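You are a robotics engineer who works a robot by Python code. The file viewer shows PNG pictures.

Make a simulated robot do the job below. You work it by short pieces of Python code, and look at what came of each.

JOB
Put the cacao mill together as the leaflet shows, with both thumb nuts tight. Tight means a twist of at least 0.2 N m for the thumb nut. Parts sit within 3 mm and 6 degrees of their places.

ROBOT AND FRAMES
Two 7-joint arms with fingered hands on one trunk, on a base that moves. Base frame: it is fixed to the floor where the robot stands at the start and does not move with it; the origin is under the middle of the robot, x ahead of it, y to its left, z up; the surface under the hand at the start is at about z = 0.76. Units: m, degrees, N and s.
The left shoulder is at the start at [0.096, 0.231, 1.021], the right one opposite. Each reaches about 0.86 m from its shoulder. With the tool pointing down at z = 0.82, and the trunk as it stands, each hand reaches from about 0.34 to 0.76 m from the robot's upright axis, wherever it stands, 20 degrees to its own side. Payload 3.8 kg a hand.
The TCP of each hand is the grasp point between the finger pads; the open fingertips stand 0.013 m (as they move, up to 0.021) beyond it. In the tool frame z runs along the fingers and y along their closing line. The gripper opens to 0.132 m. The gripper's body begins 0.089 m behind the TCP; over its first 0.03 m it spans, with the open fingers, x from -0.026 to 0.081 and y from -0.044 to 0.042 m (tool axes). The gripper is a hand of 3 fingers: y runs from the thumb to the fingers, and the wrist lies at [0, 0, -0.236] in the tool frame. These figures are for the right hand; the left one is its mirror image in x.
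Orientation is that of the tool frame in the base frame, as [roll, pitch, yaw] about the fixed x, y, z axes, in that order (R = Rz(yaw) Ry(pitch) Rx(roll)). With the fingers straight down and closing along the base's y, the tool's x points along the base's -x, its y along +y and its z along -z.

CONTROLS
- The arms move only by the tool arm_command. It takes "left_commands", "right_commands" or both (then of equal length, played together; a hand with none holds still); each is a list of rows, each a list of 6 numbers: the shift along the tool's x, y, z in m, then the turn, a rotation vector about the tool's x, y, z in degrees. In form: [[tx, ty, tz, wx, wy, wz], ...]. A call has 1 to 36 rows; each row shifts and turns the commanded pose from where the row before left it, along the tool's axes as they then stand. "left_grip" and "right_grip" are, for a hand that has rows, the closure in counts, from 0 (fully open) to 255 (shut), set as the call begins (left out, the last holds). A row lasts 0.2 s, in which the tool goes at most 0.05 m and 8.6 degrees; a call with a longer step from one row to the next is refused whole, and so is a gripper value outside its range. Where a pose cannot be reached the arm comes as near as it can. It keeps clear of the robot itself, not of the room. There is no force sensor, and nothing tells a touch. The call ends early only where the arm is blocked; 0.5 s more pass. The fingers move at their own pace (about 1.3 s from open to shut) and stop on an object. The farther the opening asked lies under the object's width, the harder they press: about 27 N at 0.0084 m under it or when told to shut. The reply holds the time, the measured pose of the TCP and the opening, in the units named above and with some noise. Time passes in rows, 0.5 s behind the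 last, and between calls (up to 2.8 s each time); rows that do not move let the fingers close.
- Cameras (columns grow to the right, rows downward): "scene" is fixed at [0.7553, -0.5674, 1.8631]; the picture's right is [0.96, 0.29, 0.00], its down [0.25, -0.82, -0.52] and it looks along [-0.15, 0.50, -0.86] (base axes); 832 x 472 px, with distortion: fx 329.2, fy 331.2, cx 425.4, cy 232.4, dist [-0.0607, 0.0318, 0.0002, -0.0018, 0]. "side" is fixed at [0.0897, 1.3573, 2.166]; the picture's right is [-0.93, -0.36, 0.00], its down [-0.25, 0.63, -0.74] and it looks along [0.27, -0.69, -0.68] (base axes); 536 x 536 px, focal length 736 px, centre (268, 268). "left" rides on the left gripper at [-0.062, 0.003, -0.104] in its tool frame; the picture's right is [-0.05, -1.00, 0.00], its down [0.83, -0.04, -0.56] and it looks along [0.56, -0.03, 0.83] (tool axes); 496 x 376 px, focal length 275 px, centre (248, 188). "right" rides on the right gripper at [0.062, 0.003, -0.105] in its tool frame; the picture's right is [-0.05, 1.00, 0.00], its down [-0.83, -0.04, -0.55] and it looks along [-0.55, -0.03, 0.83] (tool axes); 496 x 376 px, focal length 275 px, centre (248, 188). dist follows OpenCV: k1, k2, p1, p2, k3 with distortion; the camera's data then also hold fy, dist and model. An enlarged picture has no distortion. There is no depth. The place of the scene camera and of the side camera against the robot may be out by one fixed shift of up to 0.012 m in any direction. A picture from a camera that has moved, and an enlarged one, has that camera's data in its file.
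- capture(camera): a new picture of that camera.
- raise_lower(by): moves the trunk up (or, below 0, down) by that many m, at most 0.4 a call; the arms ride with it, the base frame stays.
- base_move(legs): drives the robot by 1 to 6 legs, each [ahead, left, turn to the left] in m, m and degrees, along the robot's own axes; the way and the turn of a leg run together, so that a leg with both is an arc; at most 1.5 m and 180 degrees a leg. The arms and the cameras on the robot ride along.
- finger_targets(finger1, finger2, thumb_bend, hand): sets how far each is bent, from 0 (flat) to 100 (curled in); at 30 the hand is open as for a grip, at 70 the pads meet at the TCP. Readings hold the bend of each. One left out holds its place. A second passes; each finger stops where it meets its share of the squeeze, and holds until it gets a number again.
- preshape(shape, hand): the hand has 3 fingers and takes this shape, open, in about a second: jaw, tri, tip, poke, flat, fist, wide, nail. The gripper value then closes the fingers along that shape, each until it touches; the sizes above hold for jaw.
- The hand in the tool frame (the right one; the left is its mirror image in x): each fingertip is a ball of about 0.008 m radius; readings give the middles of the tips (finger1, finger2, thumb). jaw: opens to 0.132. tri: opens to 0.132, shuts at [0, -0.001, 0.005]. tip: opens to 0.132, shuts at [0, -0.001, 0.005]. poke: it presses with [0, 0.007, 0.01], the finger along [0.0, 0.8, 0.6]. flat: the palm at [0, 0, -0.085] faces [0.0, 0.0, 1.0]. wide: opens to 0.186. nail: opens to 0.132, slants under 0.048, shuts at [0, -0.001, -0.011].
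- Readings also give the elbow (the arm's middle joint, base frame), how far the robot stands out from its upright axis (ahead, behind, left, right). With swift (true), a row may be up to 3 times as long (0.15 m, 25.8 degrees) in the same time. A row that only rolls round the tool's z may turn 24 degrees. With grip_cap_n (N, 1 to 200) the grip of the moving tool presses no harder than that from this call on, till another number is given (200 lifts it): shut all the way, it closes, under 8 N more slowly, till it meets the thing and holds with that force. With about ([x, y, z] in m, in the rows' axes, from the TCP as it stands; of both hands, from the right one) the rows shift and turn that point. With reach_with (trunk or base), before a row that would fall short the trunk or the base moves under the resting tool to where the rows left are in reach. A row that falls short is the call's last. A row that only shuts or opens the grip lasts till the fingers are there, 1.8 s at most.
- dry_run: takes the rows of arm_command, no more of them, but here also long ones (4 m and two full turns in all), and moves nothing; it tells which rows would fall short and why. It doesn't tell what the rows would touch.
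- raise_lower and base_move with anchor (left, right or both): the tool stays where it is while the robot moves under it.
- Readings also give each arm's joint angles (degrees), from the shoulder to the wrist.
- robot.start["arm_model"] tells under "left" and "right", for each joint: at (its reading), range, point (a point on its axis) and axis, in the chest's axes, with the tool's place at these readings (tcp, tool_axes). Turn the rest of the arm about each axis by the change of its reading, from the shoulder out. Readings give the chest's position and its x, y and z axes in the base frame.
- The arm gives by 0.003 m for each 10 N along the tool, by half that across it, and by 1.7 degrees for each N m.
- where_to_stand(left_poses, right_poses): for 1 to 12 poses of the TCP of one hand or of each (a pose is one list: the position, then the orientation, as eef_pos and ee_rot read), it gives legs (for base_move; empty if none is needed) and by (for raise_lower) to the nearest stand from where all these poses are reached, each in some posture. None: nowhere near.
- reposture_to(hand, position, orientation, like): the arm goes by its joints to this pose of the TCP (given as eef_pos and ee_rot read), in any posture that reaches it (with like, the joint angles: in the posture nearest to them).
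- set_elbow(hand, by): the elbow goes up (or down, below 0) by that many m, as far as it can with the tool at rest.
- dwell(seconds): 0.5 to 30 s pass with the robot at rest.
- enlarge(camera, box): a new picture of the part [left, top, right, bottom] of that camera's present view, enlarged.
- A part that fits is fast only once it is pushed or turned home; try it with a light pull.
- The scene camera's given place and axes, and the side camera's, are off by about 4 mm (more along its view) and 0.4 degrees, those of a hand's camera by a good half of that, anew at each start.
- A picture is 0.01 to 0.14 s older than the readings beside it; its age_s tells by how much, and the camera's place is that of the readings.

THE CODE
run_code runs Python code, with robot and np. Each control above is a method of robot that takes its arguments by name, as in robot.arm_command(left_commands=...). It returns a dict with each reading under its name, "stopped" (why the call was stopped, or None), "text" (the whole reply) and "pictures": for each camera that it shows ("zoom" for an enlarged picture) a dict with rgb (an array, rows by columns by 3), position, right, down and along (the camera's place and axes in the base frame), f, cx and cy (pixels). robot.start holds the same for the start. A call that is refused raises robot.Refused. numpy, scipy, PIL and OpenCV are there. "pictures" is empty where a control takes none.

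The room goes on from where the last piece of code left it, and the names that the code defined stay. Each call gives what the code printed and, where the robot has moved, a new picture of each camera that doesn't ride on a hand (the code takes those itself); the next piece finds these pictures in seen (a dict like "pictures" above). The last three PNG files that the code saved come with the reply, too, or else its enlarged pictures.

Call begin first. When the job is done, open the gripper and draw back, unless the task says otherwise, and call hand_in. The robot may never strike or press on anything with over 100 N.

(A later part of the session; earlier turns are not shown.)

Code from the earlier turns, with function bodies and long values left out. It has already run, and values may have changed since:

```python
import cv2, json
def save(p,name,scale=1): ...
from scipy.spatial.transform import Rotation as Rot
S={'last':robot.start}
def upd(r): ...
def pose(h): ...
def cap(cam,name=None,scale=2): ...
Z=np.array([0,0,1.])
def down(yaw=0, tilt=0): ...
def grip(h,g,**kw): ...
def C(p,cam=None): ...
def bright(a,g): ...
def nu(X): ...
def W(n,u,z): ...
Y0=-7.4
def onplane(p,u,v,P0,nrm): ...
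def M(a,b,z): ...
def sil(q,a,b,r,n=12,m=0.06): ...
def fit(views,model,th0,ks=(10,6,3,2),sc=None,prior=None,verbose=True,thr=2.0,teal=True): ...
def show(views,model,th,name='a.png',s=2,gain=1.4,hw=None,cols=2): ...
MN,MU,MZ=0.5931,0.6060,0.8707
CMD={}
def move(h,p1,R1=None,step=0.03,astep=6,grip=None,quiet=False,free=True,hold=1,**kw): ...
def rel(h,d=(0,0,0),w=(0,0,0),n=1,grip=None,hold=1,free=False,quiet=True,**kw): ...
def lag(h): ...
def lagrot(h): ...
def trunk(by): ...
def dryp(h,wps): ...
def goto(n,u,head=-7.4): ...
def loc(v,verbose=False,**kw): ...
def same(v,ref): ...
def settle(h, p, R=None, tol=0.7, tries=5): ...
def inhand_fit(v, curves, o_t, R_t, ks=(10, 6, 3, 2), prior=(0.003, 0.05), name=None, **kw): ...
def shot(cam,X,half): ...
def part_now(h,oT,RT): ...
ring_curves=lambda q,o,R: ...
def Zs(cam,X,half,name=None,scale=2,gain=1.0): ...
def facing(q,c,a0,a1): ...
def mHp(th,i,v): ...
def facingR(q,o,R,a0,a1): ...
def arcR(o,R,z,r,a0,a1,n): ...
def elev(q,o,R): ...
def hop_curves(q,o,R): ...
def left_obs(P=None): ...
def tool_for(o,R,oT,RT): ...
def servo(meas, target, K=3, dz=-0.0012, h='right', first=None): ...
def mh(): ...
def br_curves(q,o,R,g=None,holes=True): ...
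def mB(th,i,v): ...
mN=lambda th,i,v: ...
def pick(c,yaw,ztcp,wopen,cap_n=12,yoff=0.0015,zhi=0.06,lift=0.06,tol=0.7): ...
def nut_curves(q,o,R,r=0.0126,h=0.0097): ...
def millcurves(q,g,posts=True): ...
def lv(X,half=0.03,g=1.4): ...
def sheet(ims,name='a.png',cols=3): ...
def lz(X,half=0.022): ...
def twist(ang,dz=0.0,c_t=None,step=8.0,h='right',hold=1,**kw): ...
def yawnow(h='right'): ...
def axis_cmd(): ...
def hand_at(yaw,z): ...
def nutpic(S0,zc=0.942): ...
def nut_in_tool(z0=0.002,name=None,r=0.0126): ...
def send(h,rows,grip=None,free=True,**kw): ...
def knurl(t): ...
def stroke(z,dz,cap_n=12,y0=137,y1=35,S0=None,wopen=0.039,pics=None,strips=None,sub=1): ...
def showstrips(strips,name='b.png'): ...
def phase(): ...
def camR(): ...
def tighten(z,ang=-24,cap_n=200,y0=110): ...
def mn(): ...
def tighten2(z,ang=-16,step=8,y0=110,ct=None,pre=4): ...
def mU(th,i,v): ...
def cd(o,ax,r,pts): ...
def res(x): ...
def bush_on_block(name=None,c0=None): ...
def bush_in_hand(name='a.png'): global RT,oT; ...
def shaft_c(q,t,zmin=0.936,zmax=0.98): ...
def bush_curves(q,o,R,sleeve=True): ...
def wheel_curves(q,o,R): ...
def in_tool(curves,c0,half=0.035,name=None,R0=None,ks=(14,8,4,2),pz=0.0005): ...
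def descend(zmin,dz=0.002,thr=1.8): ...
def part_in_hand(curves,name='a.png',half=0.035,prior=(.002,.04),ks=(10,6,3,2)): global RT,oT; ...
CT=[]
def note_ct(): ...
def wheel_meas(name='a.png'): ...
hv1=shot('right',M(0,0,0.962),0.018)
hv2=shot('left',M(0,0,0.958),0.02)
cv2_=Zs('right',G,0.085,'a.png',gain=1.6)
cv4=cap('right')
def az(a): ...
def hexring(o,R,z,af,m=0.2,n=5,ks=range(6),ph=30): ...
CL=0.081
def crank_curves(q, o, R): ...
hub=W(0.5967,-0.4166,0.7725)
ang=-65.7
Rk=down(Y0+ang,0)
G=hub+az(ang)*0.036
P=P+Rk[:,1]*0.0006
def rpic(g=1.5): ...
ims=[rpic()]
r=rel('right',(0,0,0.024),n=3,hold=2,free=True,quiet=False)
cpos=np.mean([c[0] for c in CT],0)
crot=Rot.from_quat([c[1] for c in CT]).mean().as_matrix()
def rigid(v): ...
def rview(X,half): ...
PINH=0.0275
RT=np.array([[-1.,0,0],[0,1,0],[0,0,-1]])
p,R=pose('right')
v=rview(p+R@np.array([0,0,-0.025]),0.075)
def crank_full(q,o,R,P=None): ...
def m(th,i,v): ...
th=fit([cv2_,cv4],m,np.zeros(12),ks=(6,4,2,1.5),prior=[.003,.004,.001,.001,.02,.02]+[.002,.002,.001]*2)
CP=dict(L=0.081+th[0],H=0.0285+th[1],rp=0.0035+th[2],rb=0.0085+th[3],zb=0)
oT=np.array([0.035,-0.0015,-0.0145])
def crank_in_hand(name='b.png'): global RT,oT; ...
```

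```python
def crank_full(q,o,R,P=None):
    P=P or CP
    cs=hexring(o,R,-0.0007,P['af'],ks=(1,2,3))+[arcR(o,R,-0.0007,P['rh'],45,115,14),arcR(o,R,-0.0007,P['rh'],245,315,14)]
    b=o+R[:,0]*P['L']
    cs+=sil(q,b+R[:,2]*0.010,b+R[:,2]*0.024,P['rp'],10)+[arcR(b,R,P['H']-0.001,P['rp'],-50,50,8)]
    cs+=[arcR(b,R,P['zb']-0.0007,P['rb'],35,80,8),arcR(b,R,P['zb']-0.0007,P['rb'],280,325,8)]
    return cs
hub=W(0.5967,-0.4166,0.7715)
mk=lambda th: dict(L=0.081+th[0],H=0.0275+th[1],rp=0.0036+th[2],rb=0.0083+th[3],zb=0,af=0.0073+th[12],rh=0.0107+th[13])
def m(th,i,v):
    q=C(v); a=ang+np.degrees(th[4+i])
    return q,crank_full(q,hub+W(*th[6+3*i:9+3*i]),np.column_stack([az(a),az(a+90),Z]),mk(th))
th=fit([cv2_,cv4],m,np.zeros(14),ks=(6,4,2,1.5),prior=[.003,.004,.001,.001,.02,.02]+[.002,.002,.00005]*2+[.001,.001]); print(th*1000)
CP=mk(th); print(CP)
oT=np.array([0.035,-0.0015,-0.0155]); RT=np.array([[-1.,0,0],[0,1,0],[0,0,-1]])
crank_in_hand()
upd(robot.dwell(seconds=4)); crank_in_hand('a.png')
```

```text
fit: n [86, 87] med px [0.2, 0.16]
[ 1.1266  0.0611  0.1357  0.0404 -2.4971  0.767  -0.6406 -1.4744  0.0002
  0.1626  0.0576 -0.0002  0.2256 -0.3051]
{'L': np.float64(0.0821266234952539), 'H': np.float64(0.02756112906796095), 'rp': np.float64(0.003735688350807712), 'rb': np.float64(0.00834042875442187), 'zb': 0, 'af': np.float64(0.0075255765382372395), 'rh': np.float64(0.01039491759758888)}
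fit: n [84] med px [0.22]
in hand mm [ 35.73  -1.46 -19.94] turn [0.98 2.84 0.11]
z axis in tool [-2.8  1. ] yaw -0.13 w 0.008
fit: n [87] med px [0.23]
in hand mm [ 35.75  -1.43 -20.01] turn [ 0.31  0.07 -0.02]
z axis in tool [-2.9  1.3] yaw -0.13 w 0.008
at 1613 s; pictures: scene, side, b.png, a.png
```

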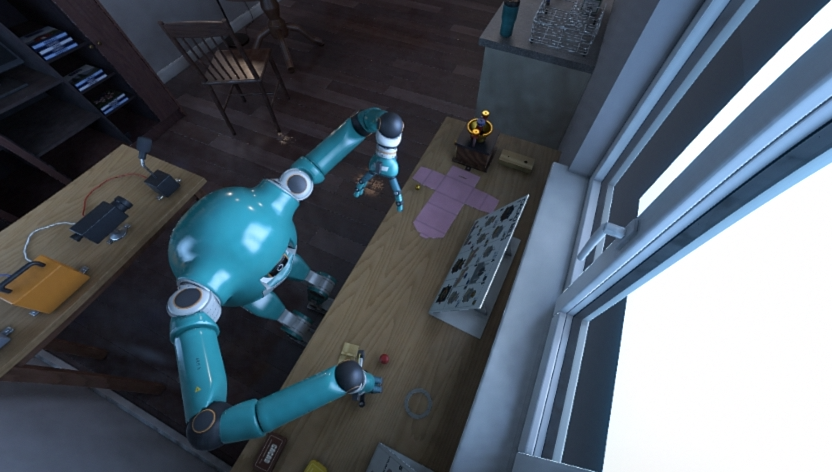

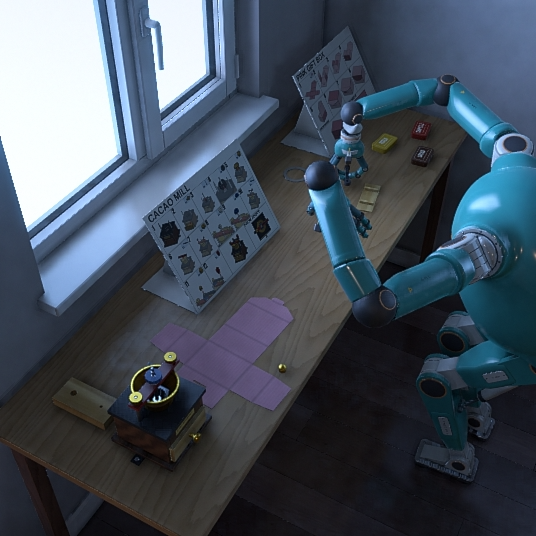

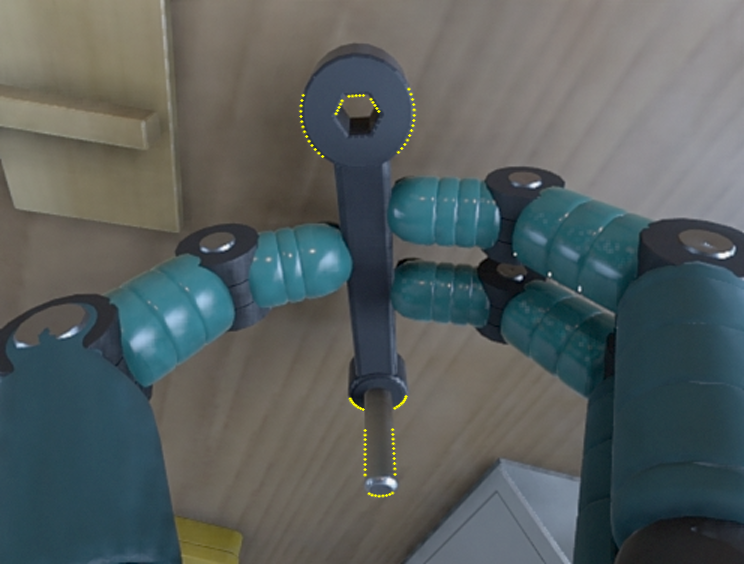

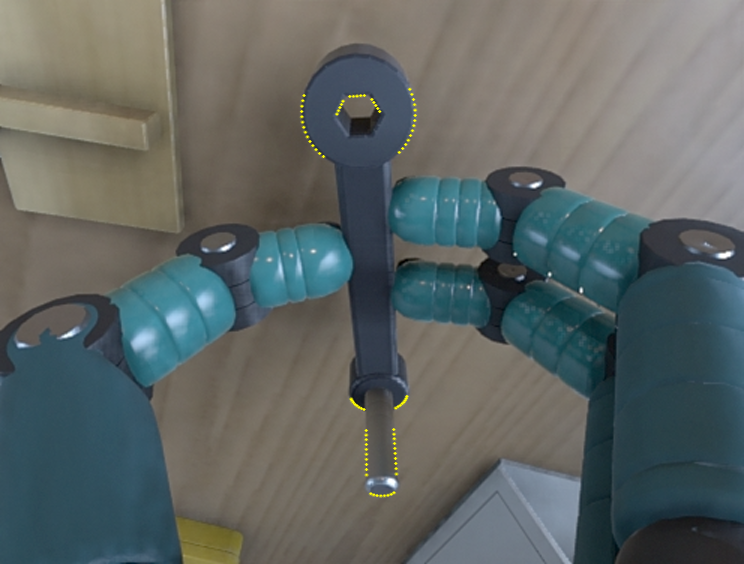

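```python
move('right',W(0.60,-0.45,0.90),Rk,step=0.015,quiet=True)
move('right',W(0.50,-0.46,1.0),Rk,step=0.02,quiet=True); note_ct()
trunk(0.1); crank_in_hand(None)
goto(0.045,0.62); note_ct()
print(nu(pose('right')[0]),nu(pose('left')[0]),S['last']['right_width'])
crank_in_hand(None)
Rs=down(Y0+20,0)
dryp('right',[(M(0,-0.08,1.06),Rs),(M(0,0,1.03),Rs),(M(0.016,-0.032,1.03),down(Y0-63.5,0)),(M(0.016,-0.032,0.95),down(Y0-63.5,0)),(M(0.0,-0.036,0.95),down(Y0-90,0))])
```

```text
trunk [-0.401, 0.08] None
fit: n [86] med px [0.27]
in hand mm [ 35.53  -1.65 -19.27] turn [-1.28 -0.58 -0.29]
z axis in tool [-2.3  0. ] yaw 0.23 w 0.008
base [0.0548 0.6231] -8.0 stopped None t 1627.1
[0.5146 0.3976 1.1004] [0.4565 0.8953 1.1295] 0.008
fit: n [86] med px [0.14]
in hand mm [ 35.82  -1.33 -19.57] turn [ 1.84 -0.03  0.52]
z axis in tool [-2.3  1.8] yaw -0.37 w 0.008
7 every row is in reach
at 1627 s; pictures: scene, side, 2933_zoom.png, 2938_zoom.png
```

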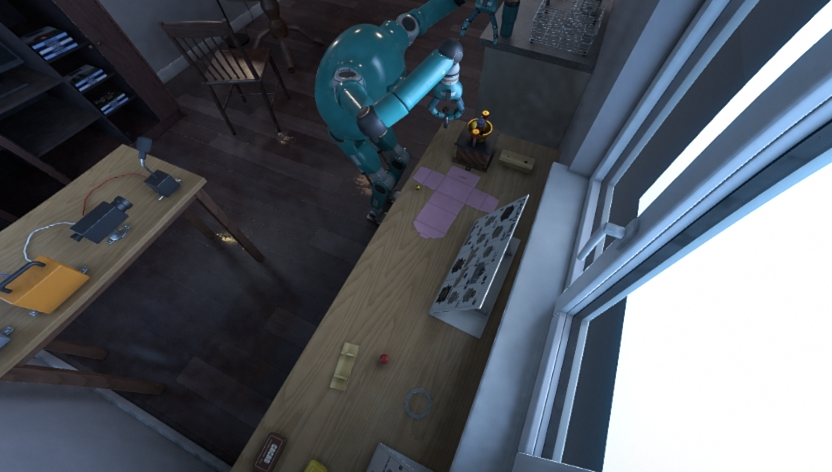

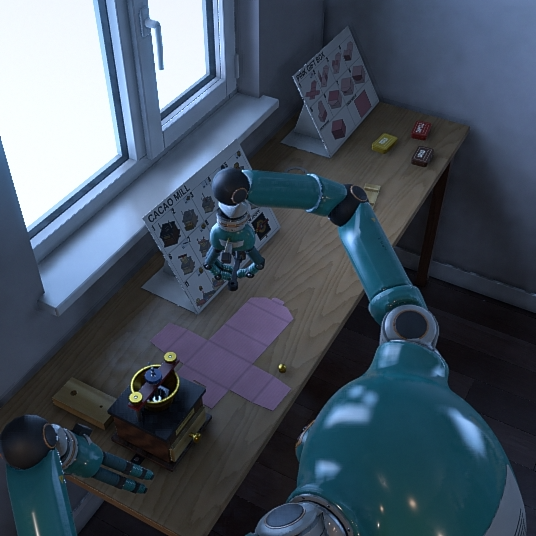

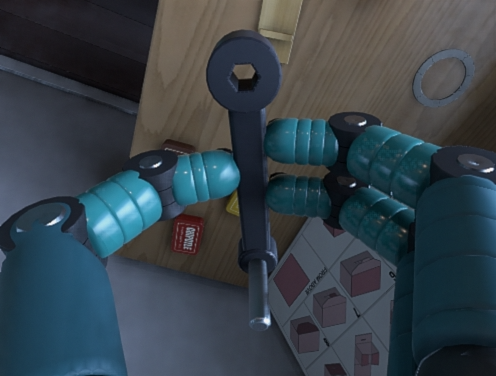

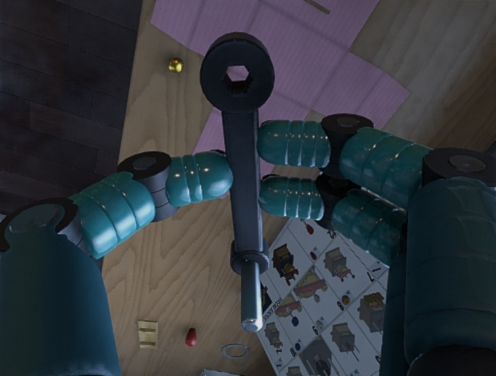

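```python
left_obs()
move('right',M(0.0,-0.08,1.06),Rs,step=0.02,astep=5,quiet=True)
move('right',M(0.02,-0.04,1.005),Rs,step=0.015)
p,R=pose('right'); sv=Zs('left',p+Z*0.02,0.065,'a.png',gain=1.7); sv['rt']=(p,R); f=Zs('left',M(0,0,0.885),0.125); loc(f,ks=(7,4,2)); same(sv,f)
Rm=down(Y0-63.5,0)
move('right',M(0.016,-0.032,1.005),Rm,step=0.015,astep=5)
p,R=pose('right'); ev=shot('left',p+Z*0.01+az(116.5)*0.036,0.04); ev['rt']=(p,R); save(bright(ev['rgb'],1.7),'b.png',2)
```

```text
right at [0.6123 0.5657 1.0052] err [-0.8 -0.3  0.2] [ 0.1  0.1 -0.2] J [121, 42, -72, 74, 100, -99, -50] w 0.0074
right at [0.6087 0.5744 1.0032] err [-0.4  0.4 -1.8] [ 0.1 -0.   0.2] J [123, 41, -76, 74, 103, -96, 33] w 0.0075
at 1639 s; pictures: scene, side, a.png, b.png
```

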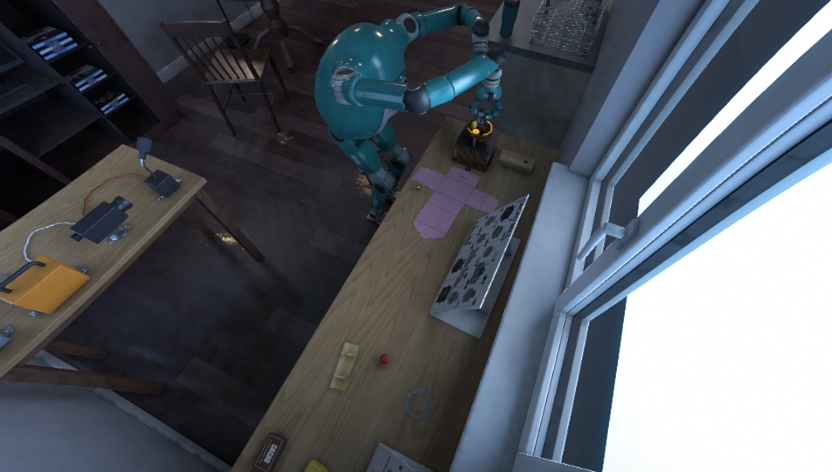

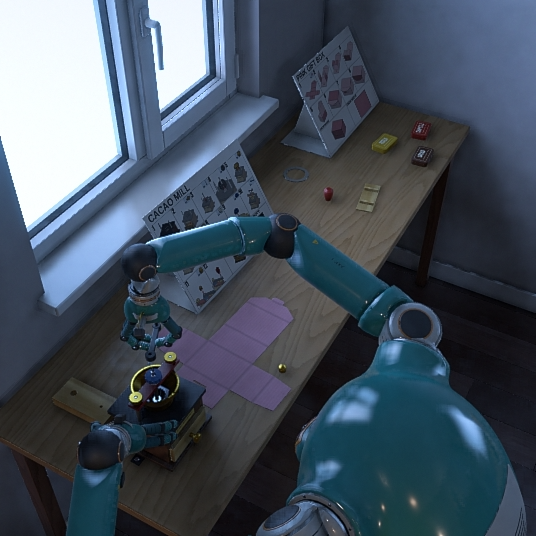

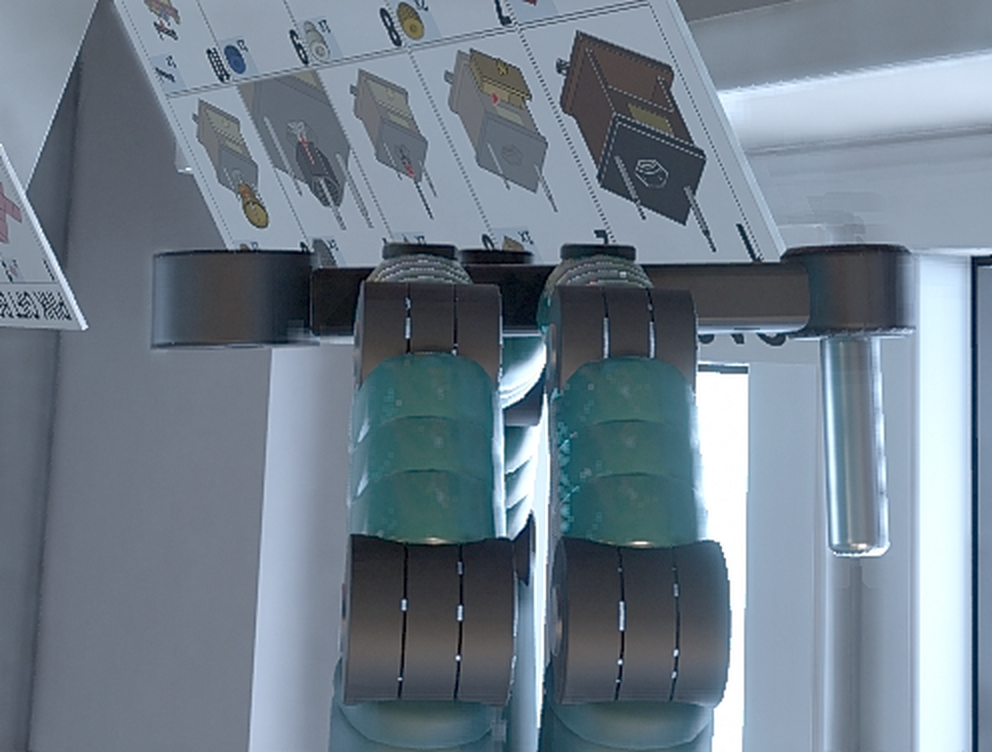

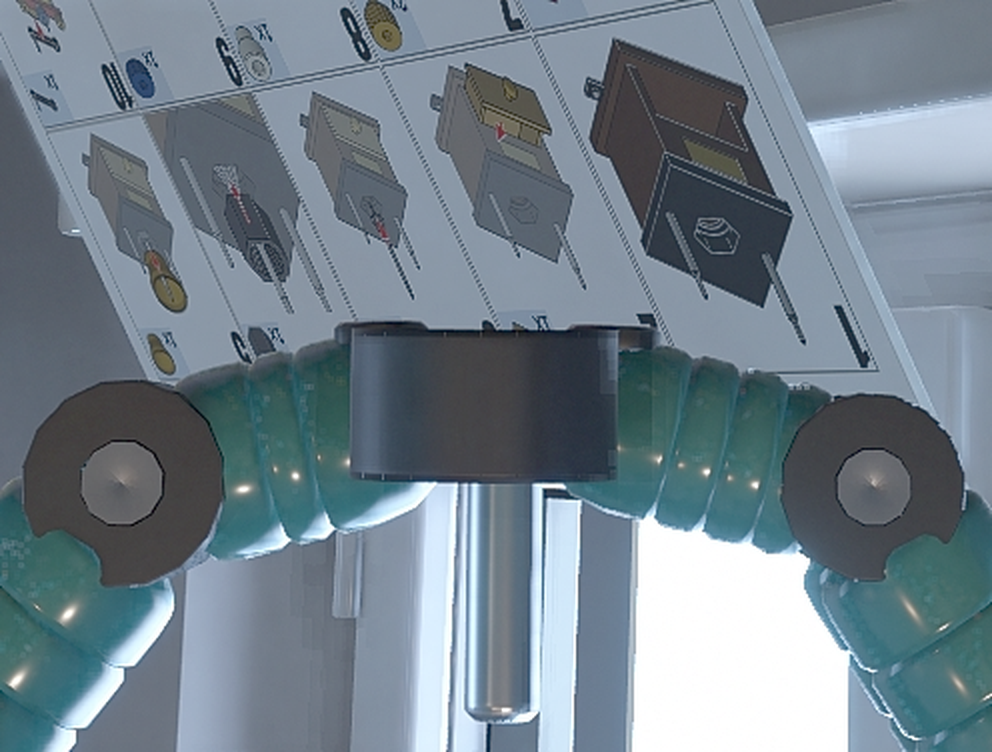

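```python
p,R=sv['rt']; q=sv['q']
def T(pt,nrm=None,off=None): 
    X=onplane(q,pt[0]/2,pt[1]/2,p+R@np.array(off),R@np.array(nrm,float)); return np.round(R.T@(X-p)*1000,2)
for n_,pt in dict(hb=(232,252),ht=(232,347),hl=(152,300),hr=(315,300),bb=(850,246),bt=(850,337),p0=(851,345),p1=(858,545),ptop=(858,555)).items(): print(n_,T(pt,[0,1,0],[0,-0.0015,0]))
p,R=ev['rt']; q=ev['q']
for n_,pt in dict(bl=(352,333),br=(617,335),tl=(351,473),tr=(616,478)).items(): print(n_,T(pt,[1,0,0],[0.0355,0,0]))
for n_,pt in dict(p0=(498,490),p1=(502,705)).items(): print(n_,T(pt,[1,0,0],[-0.046,0,0]))
print(np.round(nu(q['position']),3))
```

```text
hb [34.68 -1.5  -3.39]
ht [ 33.93  -1.5  -15.57]
hl [44.63 -1.5  -9.91]
hr [23.5  -1.5  -9.21]
bb [-48.29  -1.5    0.38]
bt [-48.41  -1.5  -11.7 ]
p0 [-48.55  -1.5  -12.75]
p1 [-49.76  -1.5  -38.63]
ptop [-49.77  -1.5  -39.9 ]
bl [ 35.5  -11.49  -5.17]
br [35.5  10.34 -4.55]
tl [ 35.5  -10.99 -16.43]
tr [ 35.5   10.67 -16.06]
p0 [-46.    -1.49 -18.71]
p1 [-46.    -0.14 -40.62]
[0.478 0.856 1.017]
at 1639 s; pictures: none, as the robot has not moved
```

```python
CP=dict(L=0.0828,H=0.028,rp=0.0037,rb=0.0085,zb=0,af=0.0075,rh=0.0109)
def mkRT(pitch,roll,yaw):
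    z=np.array([np.radians(pitch),np.radians(roll),-1.]); z/=np.linalg.norm(z); x=np.array([-1.,np.radians(yaw),0]); x-=z*(x@z); x/=np.linalg.norm(x); return np.column_stack([x,np.cross(z,x),z])
oT=np.array([0.035,-0.001,-0.016]); RT=mkRT(-2.6,1.7,-0.2)
CA=-63.5
Rcr=lambda a: np.column_stack([az(a),az(a+90),Z])
pt,Rt=tool_for(M(-0.0008,-0.0003,0.9945),Rcr(CA),oT,RT)
move('right',pt+Z*0.012,Rt,step=0.008,astep=2); move('right',pt,Rt,step=0.004,hold=2)
p,R=pose('right'); o=p+R@oT
a=shot('right',o-Z*0.008,0.017); b=shot('left',M(0,0,0.977),0.025)
save(bright(a['rgb'],1.7),'a.png',2); save(bright(b['rgb'],1.6),'b.png',2)
```

```text
right at [0.61   0.5755 0.9931] err [0.3 1.  1. ] [ 0.  -0.1 -0.1] J [123, 42, -78, 77, 101, -94, 35] w 0.0075
right at [0.6108 0.5749 0.9794] err [ 1.2  0.4 -0.7] [ 0.   0.1 -0.1] J [122, 42, -78, 78, 100, -93, 35] w 0.0074
at 1641 s; pictures: scene, side, a.png, b.png
```

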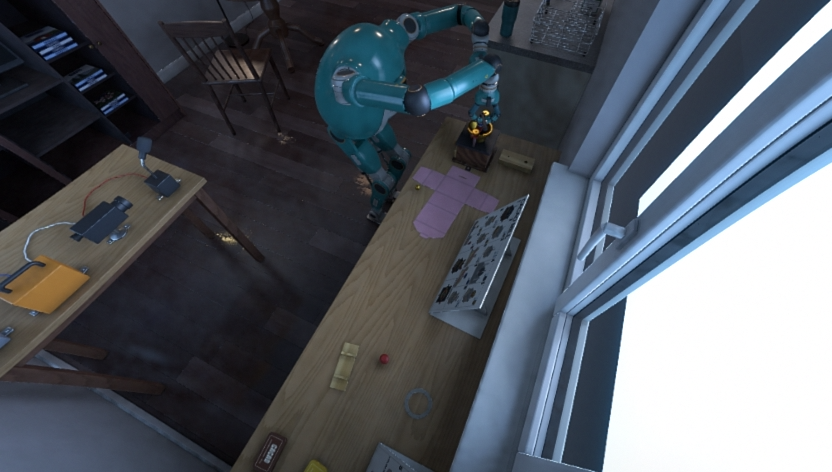

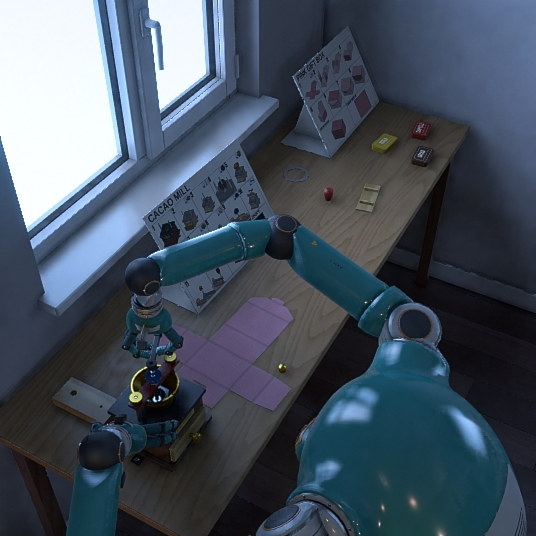

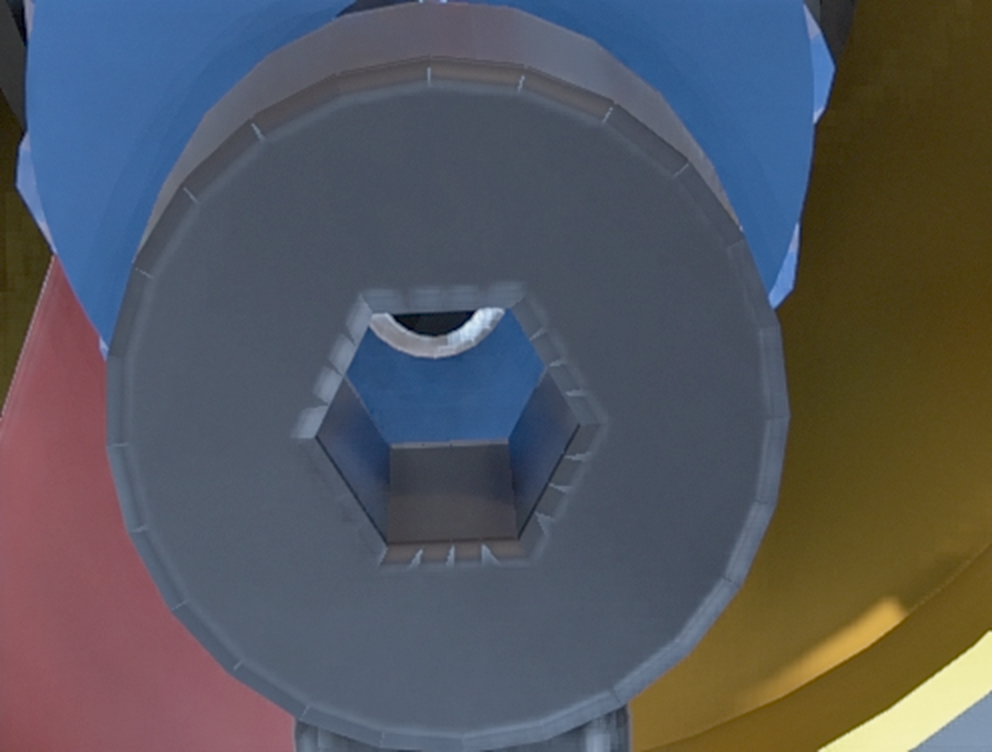

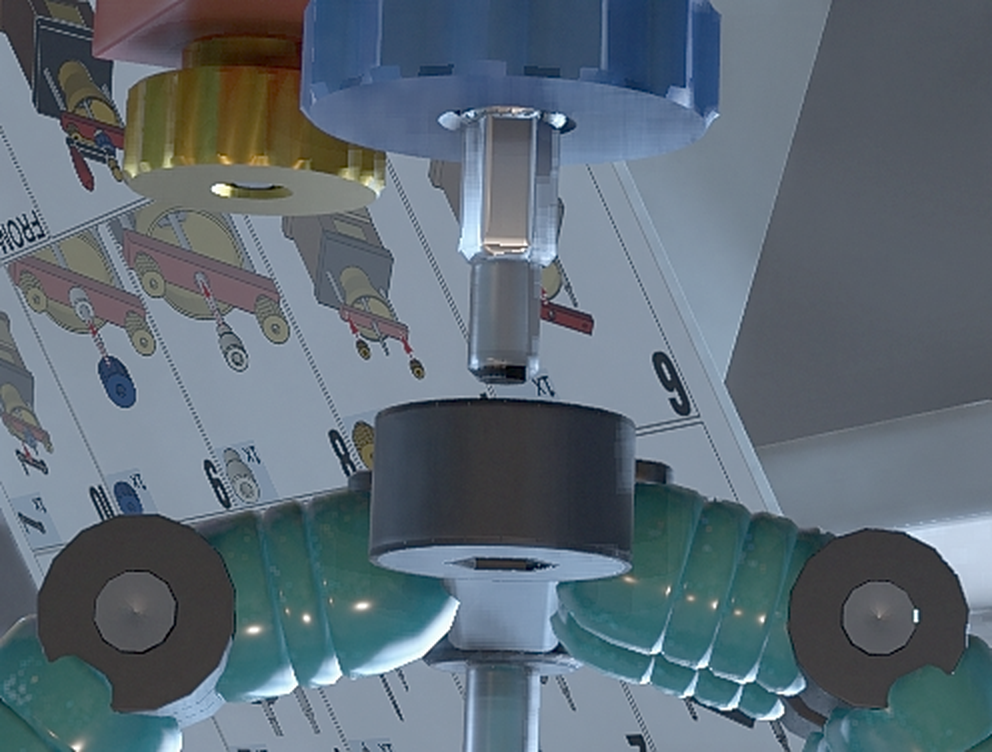

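```python
for nm,v,fe,se in [('hv1',hv1,(520.3,300),((428,300),(613,300))),('hv2',hv2,(494,400),((448,400),(545,400))),('b',b,(506,190),((462,190),(559,190)))]:
    q=v['q']; d=nu(q['position']-M(0,0,0.96)); ca=np.degrees(np.arctan2(d[1],d[0]))
    nrm=az(ca); lat=az(ca+90)
    L=[(onplane(q,s[0]/2,s[1]/2,M(0,0,0.96),nrm)-M(0,0,0.96))@lat*1000 for s in se]
    rr=4.05 if nm=='hv1' else 3.55
    F=(onplane(q,fe[0]/2,fe[1]/2,M(0,0,0.96)+nrm*rr/1000,nrm)-M(0,0,0.96))@lat*1000
    print(nm,'cam az',round(ca,1),'sil',np.round(L,2),'feat',round(F,2),'az',round(ca+np.degrees((F-np.mean(L))/rr),1))
img=cv2.resize(bright(b['rgb'],1.3)[40:150,215:300],None,fx=9,fy=9,interpolation=cv2.INTER_CUBIC); save(img,'a.png')
```

```text
hv1 cam az -94.4 sil [ 3.47 -4.16] feat -0.31 az -93.9
hv2 cam az 115.0 sil [ 4.18 -4.15] feat 0.23 az 118.5
b cam az 114.9 sil [ 4.06 -4.22] feat 0.3 az 121.1
at 1641 s; pictures: a.png
```

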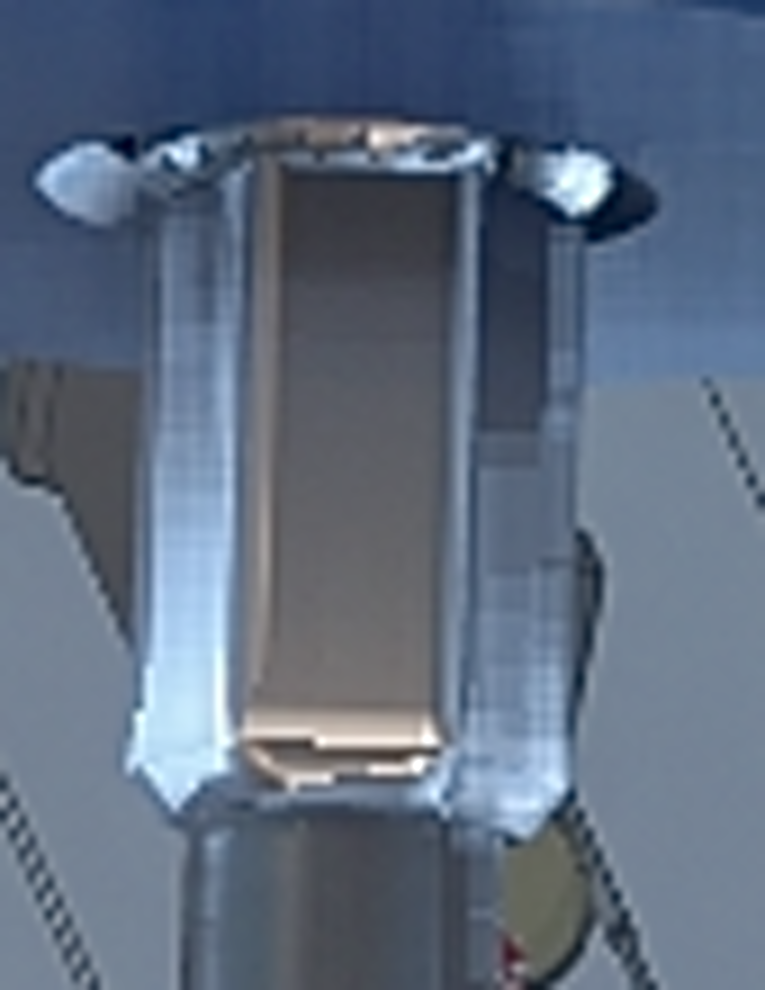

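```python
def about(h,X,d=(0,0,0),w=(0,0,0),n=1,hold=2,quiet=False):
    p0,R0,_=CMD[h]; Rw=Rot.from_rotvec(np.radians(W(*w))).as_matrix()
    dd=nu(X+Rw@(p0-X)-p0)+np.array(d)
    return rel(h,tuple(dd),w,n=n,hold=hold,quiet=quiet)
def hubX(): p,R,_=CMD['right']; return p+R@oT
def look2(z=0.972):
    p,R=pose('right'); o=p+R@oT
    return [bright(Zs('right',o-Z*0.006,0.017)['rgb'],1.7),lv(M(0,0,z),0.025,1.6)]
about('right',hubX(),(0.0001,0.001,-0.0015),(0,0,-0.7))
ims=look2()
rel('right',(0,0,-0.004),n=3,hold=2,quiet=False); ims+=look2()
if lag('right')[2]<2: rel('right',(0,0,-0.004),n=3,hold=2,quiet=False); ims+=look2()
sheet(ims[0::2]+ims[1::2],cols=len(ims)//2)
```

```text
right at [0.6092 0.5756 0.9791] lag [-0.4  0.2  0.7] w 0.0074
right at [0.6098 0.5743 0.9734] lag [ 0.2 -1.1 -1. ] w 0.0074
right at [0.6086 0.5734 0.9713] lag [-1.  -2.   0.9] w 0.0074
at 1644 s; pictures: scene, side, a.png
```

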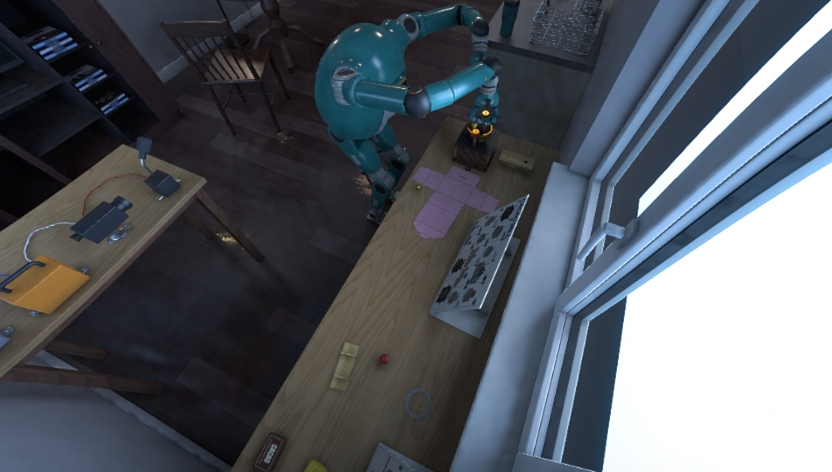

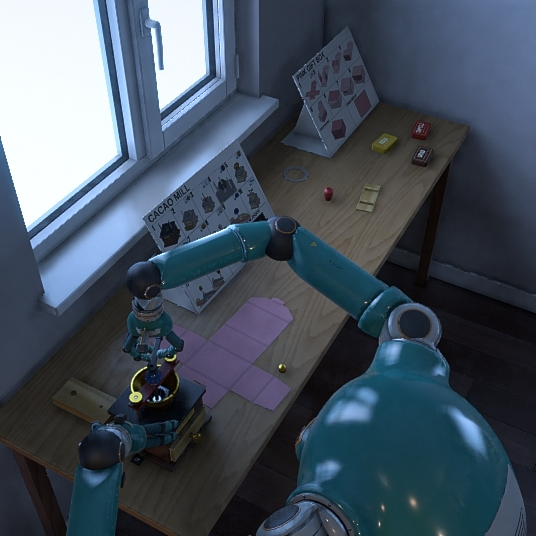

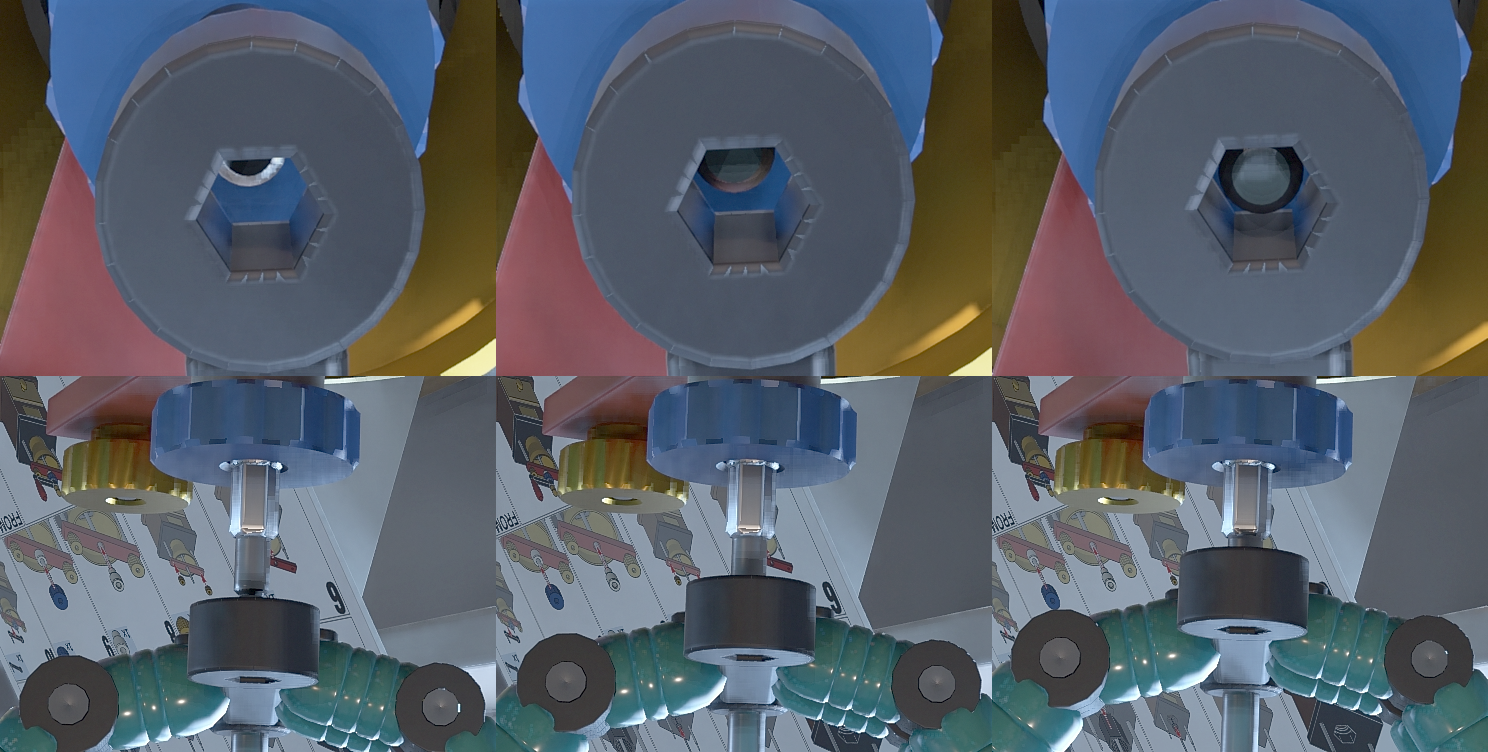

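```python
ims=[]
for dz in (0.003,0.0025,0.0025):
    rel('right',(0,0,-dz),n=3,hold=2,quiet=False); ims+=look2(0.968)
    if lag('right')[2]>2: break
sheet(ims[0::2]+ims[1::2],cols=len(ims)//2)
crank_in_hand(None)
```

```text
right at [0.6094 0.5759 0.9673] lag [-0.2  0.5 -0.1] w 0.0074
right at [0.6095 0.5744 0.9646] lag [-0.1 -1.  -0.3] w 0.0074
right at [0.6089 0.5753 0.9616] lag [-0.7 -0.  -0.8] w 0.0075
fit: n [80] med px [0.42]
in hand mm [ 33.74  -1.34 -16.29] turn [ 0.15 -0.65  0.83]
z axis in tool [-2.   1.8] yaw -1.11 w 0.0075
at 1648 s; pictures: scene, side, a.png
```

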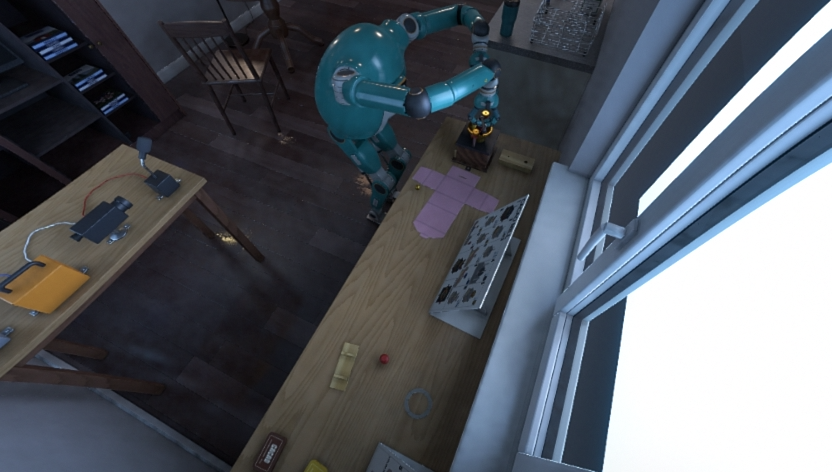

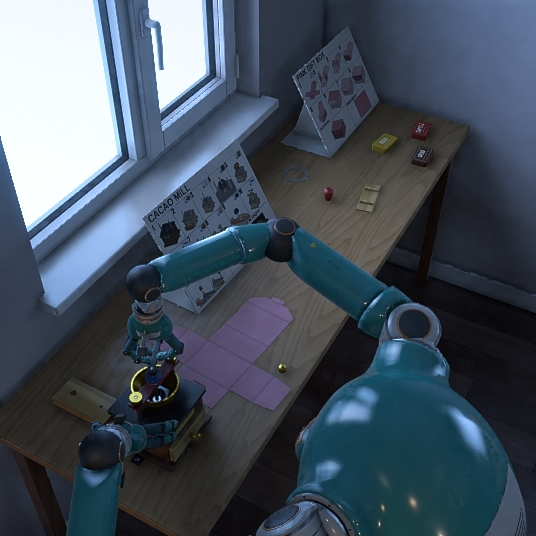

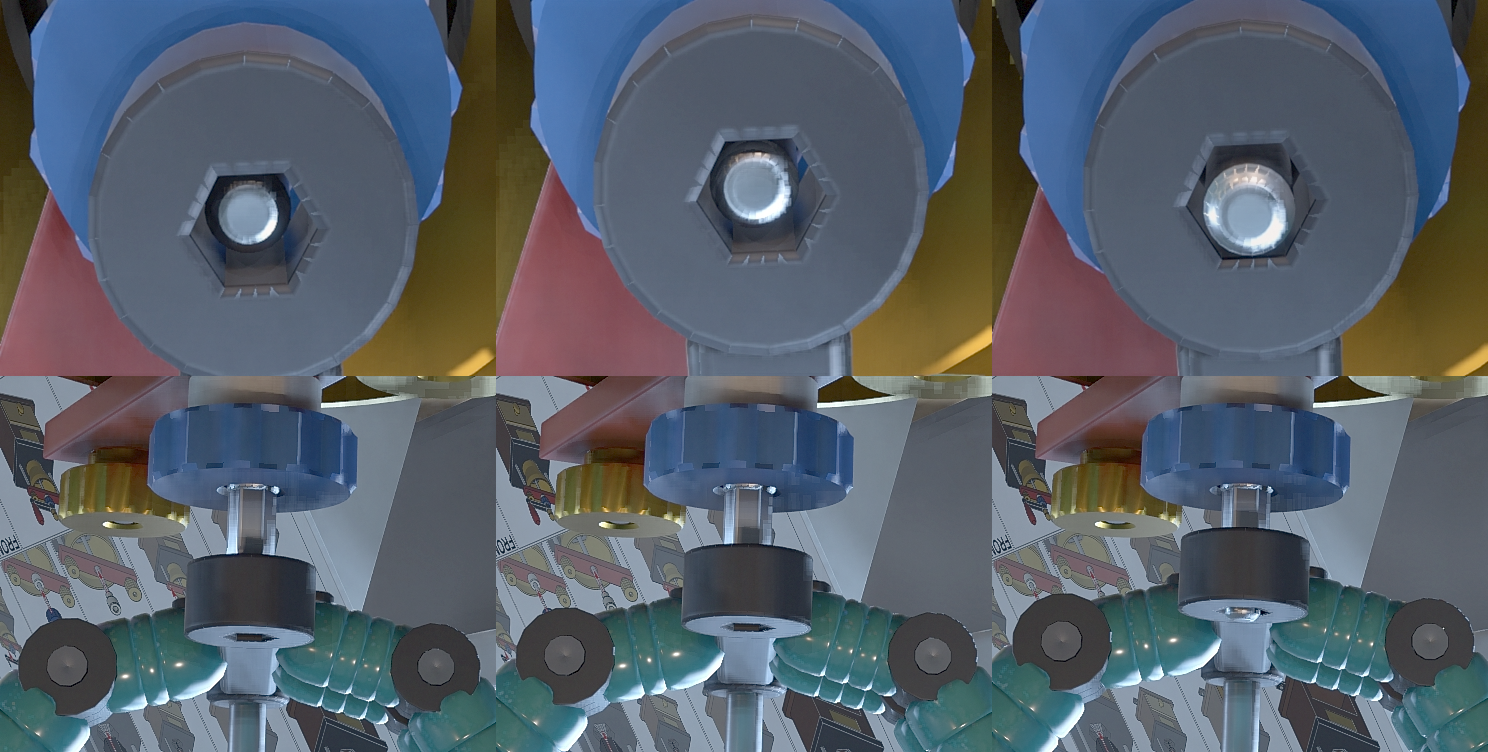

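```python
ims=[]
rel('right',(0,0,-0.004),n=4,hold=2,quiet=False); ims+=look2(0.965)
def crank_world(name=None):
    p,R=pose('right'); v=shot('right',p+R@np.array([0,0,-0.027]),0.08); o0=p+R@oT+W(*v['d'][:3]); R0=R@RT
    def m(th,i,vv): return v['q'],crank_full(v['q'],o0+W(*th[:3]),Rot.from_rotvec(W(*th[3:6])).as_matrix()@R0)[3:]
    th=fit([v],m,np.zeros(6),ks=(8,5,3,1.5),prior=[.002,.002,.0005,.02,.02,.03]); o=o0+W(*th[:3]); Rr=Rot.from_rotvec(W(*th[3:6])).as_matrix()@R0
    print('hub',np.round((nu(o)-[MN,MU,0])*1000,1),'az',round(np.degrees(np.arctan2(*nu(Rr[:,0])[[1,0]])),1),'tilt',np.round(np.degrees(nu(Rr[:,2])[:2]),1))
    if name: show([v],m,th,name,s=1.5,gain=1.6)
    return o,Rr
if lag('right')[2]<2:
    AXs=hubX(); p,R=pose('right'); AXs=p+R@np.array([0.0345,-0.0012,-0.016]); print(nu(AXs), nu(hubX()))
    AXs=CMD['right'][0]+CMD['right'][1]@np.array([0.0345,-0.0012,-0.016])
    for k in range(2):
        about('right',AXs,(0,0,0),(0,0,-6.4),n=4,hold=1); print(np.round(lagrot('right'),1))
    ims+=look2(0.965)
sheet(ims[0::2]+ims[1::2],cols=len(ims)//2)
crank_world('b.png');
```

```text
right at [0.6094 0.5756 0.9567] lag [-0.2  0.2 -1.7] w 0.0075
[0.5925 0.6065 0.9711] [0.5929 0.6055 0.9731]
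right at [0.6066 0.5735 0.9579] lag [ 0.5 -0.2 -0.5] w 0.0075
[-0.   0.   0.1]
right at [0.603  0.5727 0.9578] lag [ 0.6  0.3 -0.6] w 0.0075
[ 0.  -0.   0.1]
fit: n [69] med px [0.22]
hub [ -0.3   0.8 972.7] az -76.9 tilt [-1.7 -0.5]
at 1651 s; pictures: scene, side, a.png, b.png
```

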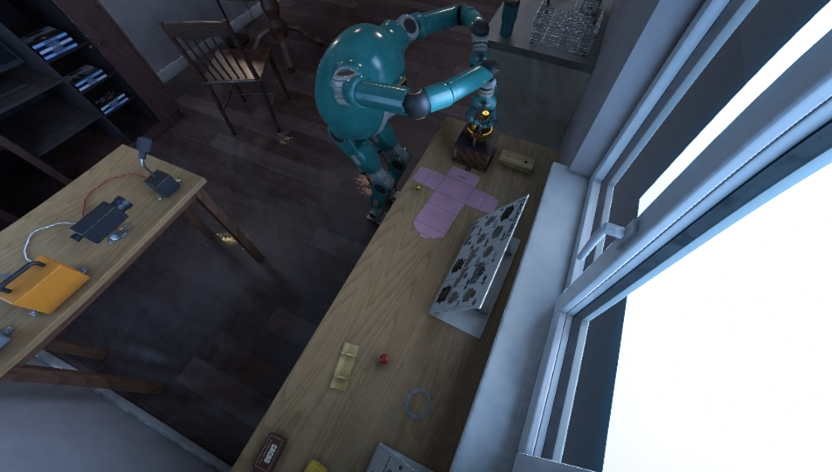

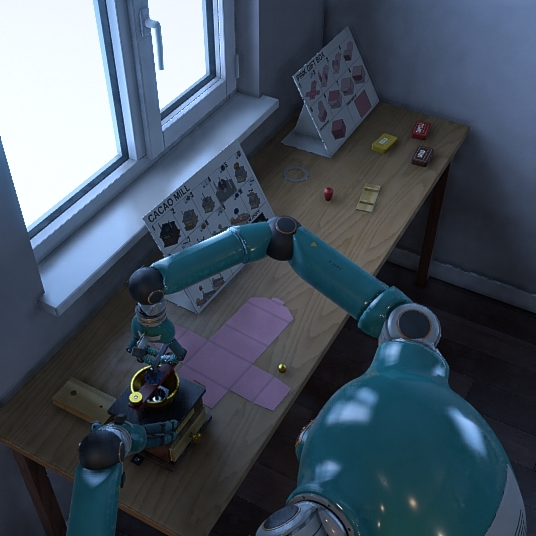

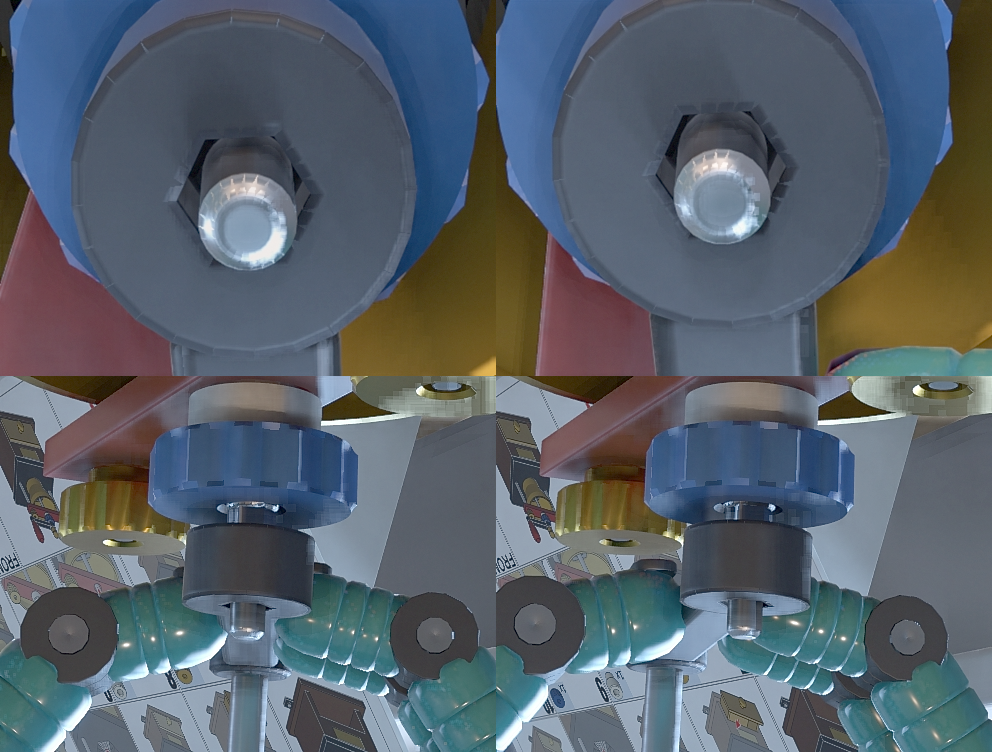

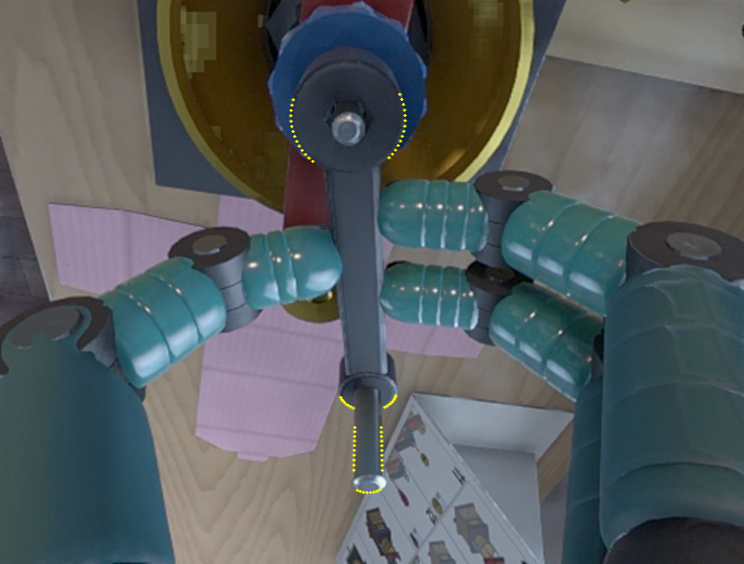

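```python
ims=[]
for k in range(2):
    about('right',AXs,(0,0,0),(0,0,-6.55),n=4,hold=1)
crank_world()
for dz in (0.003,0.002,0.0015):
    rel('right',(0,0,-dz),n=3,hold=2,quiet=False); ims+=look2(0.962)
    if lag('right')[2]>1.8: break
sheet(ims[0::2]+ims[1::2],cols=len(ims)//2)
crank_world('b.png');
```

```text
right at [0.5982 0.5713 0.9577] lag [-0.3 -0.3 -0.7] w 0.0074
right at [0.5926 0.57   0.9573] lag [-1.9 -1.2 -1. ] w 0.0074
fit: n [72] med px [0.21]
hub [ -0.5   0.8 972.8] az -90.2 tilt [-1.2  0.3]
right at [0.5938 0.5711 0.9545] lag [-0.7 -0.  -0.8] w 0.0069
right at [0.5933 0.5708 0.9526] lag [-1.1 -0.4 -0.7] w 0.0069
right at [0.5948 0.5701 0.952 ] lag [ 0.3 -1.2  0.2] w 0.0069
fit: n [72] med px [0.26]
hub [  0.2   0.2 968. ] az -90.2 tilt [-0.  -1.6]
at 1657 s; pictures: scene, side, a.png, b.png
```

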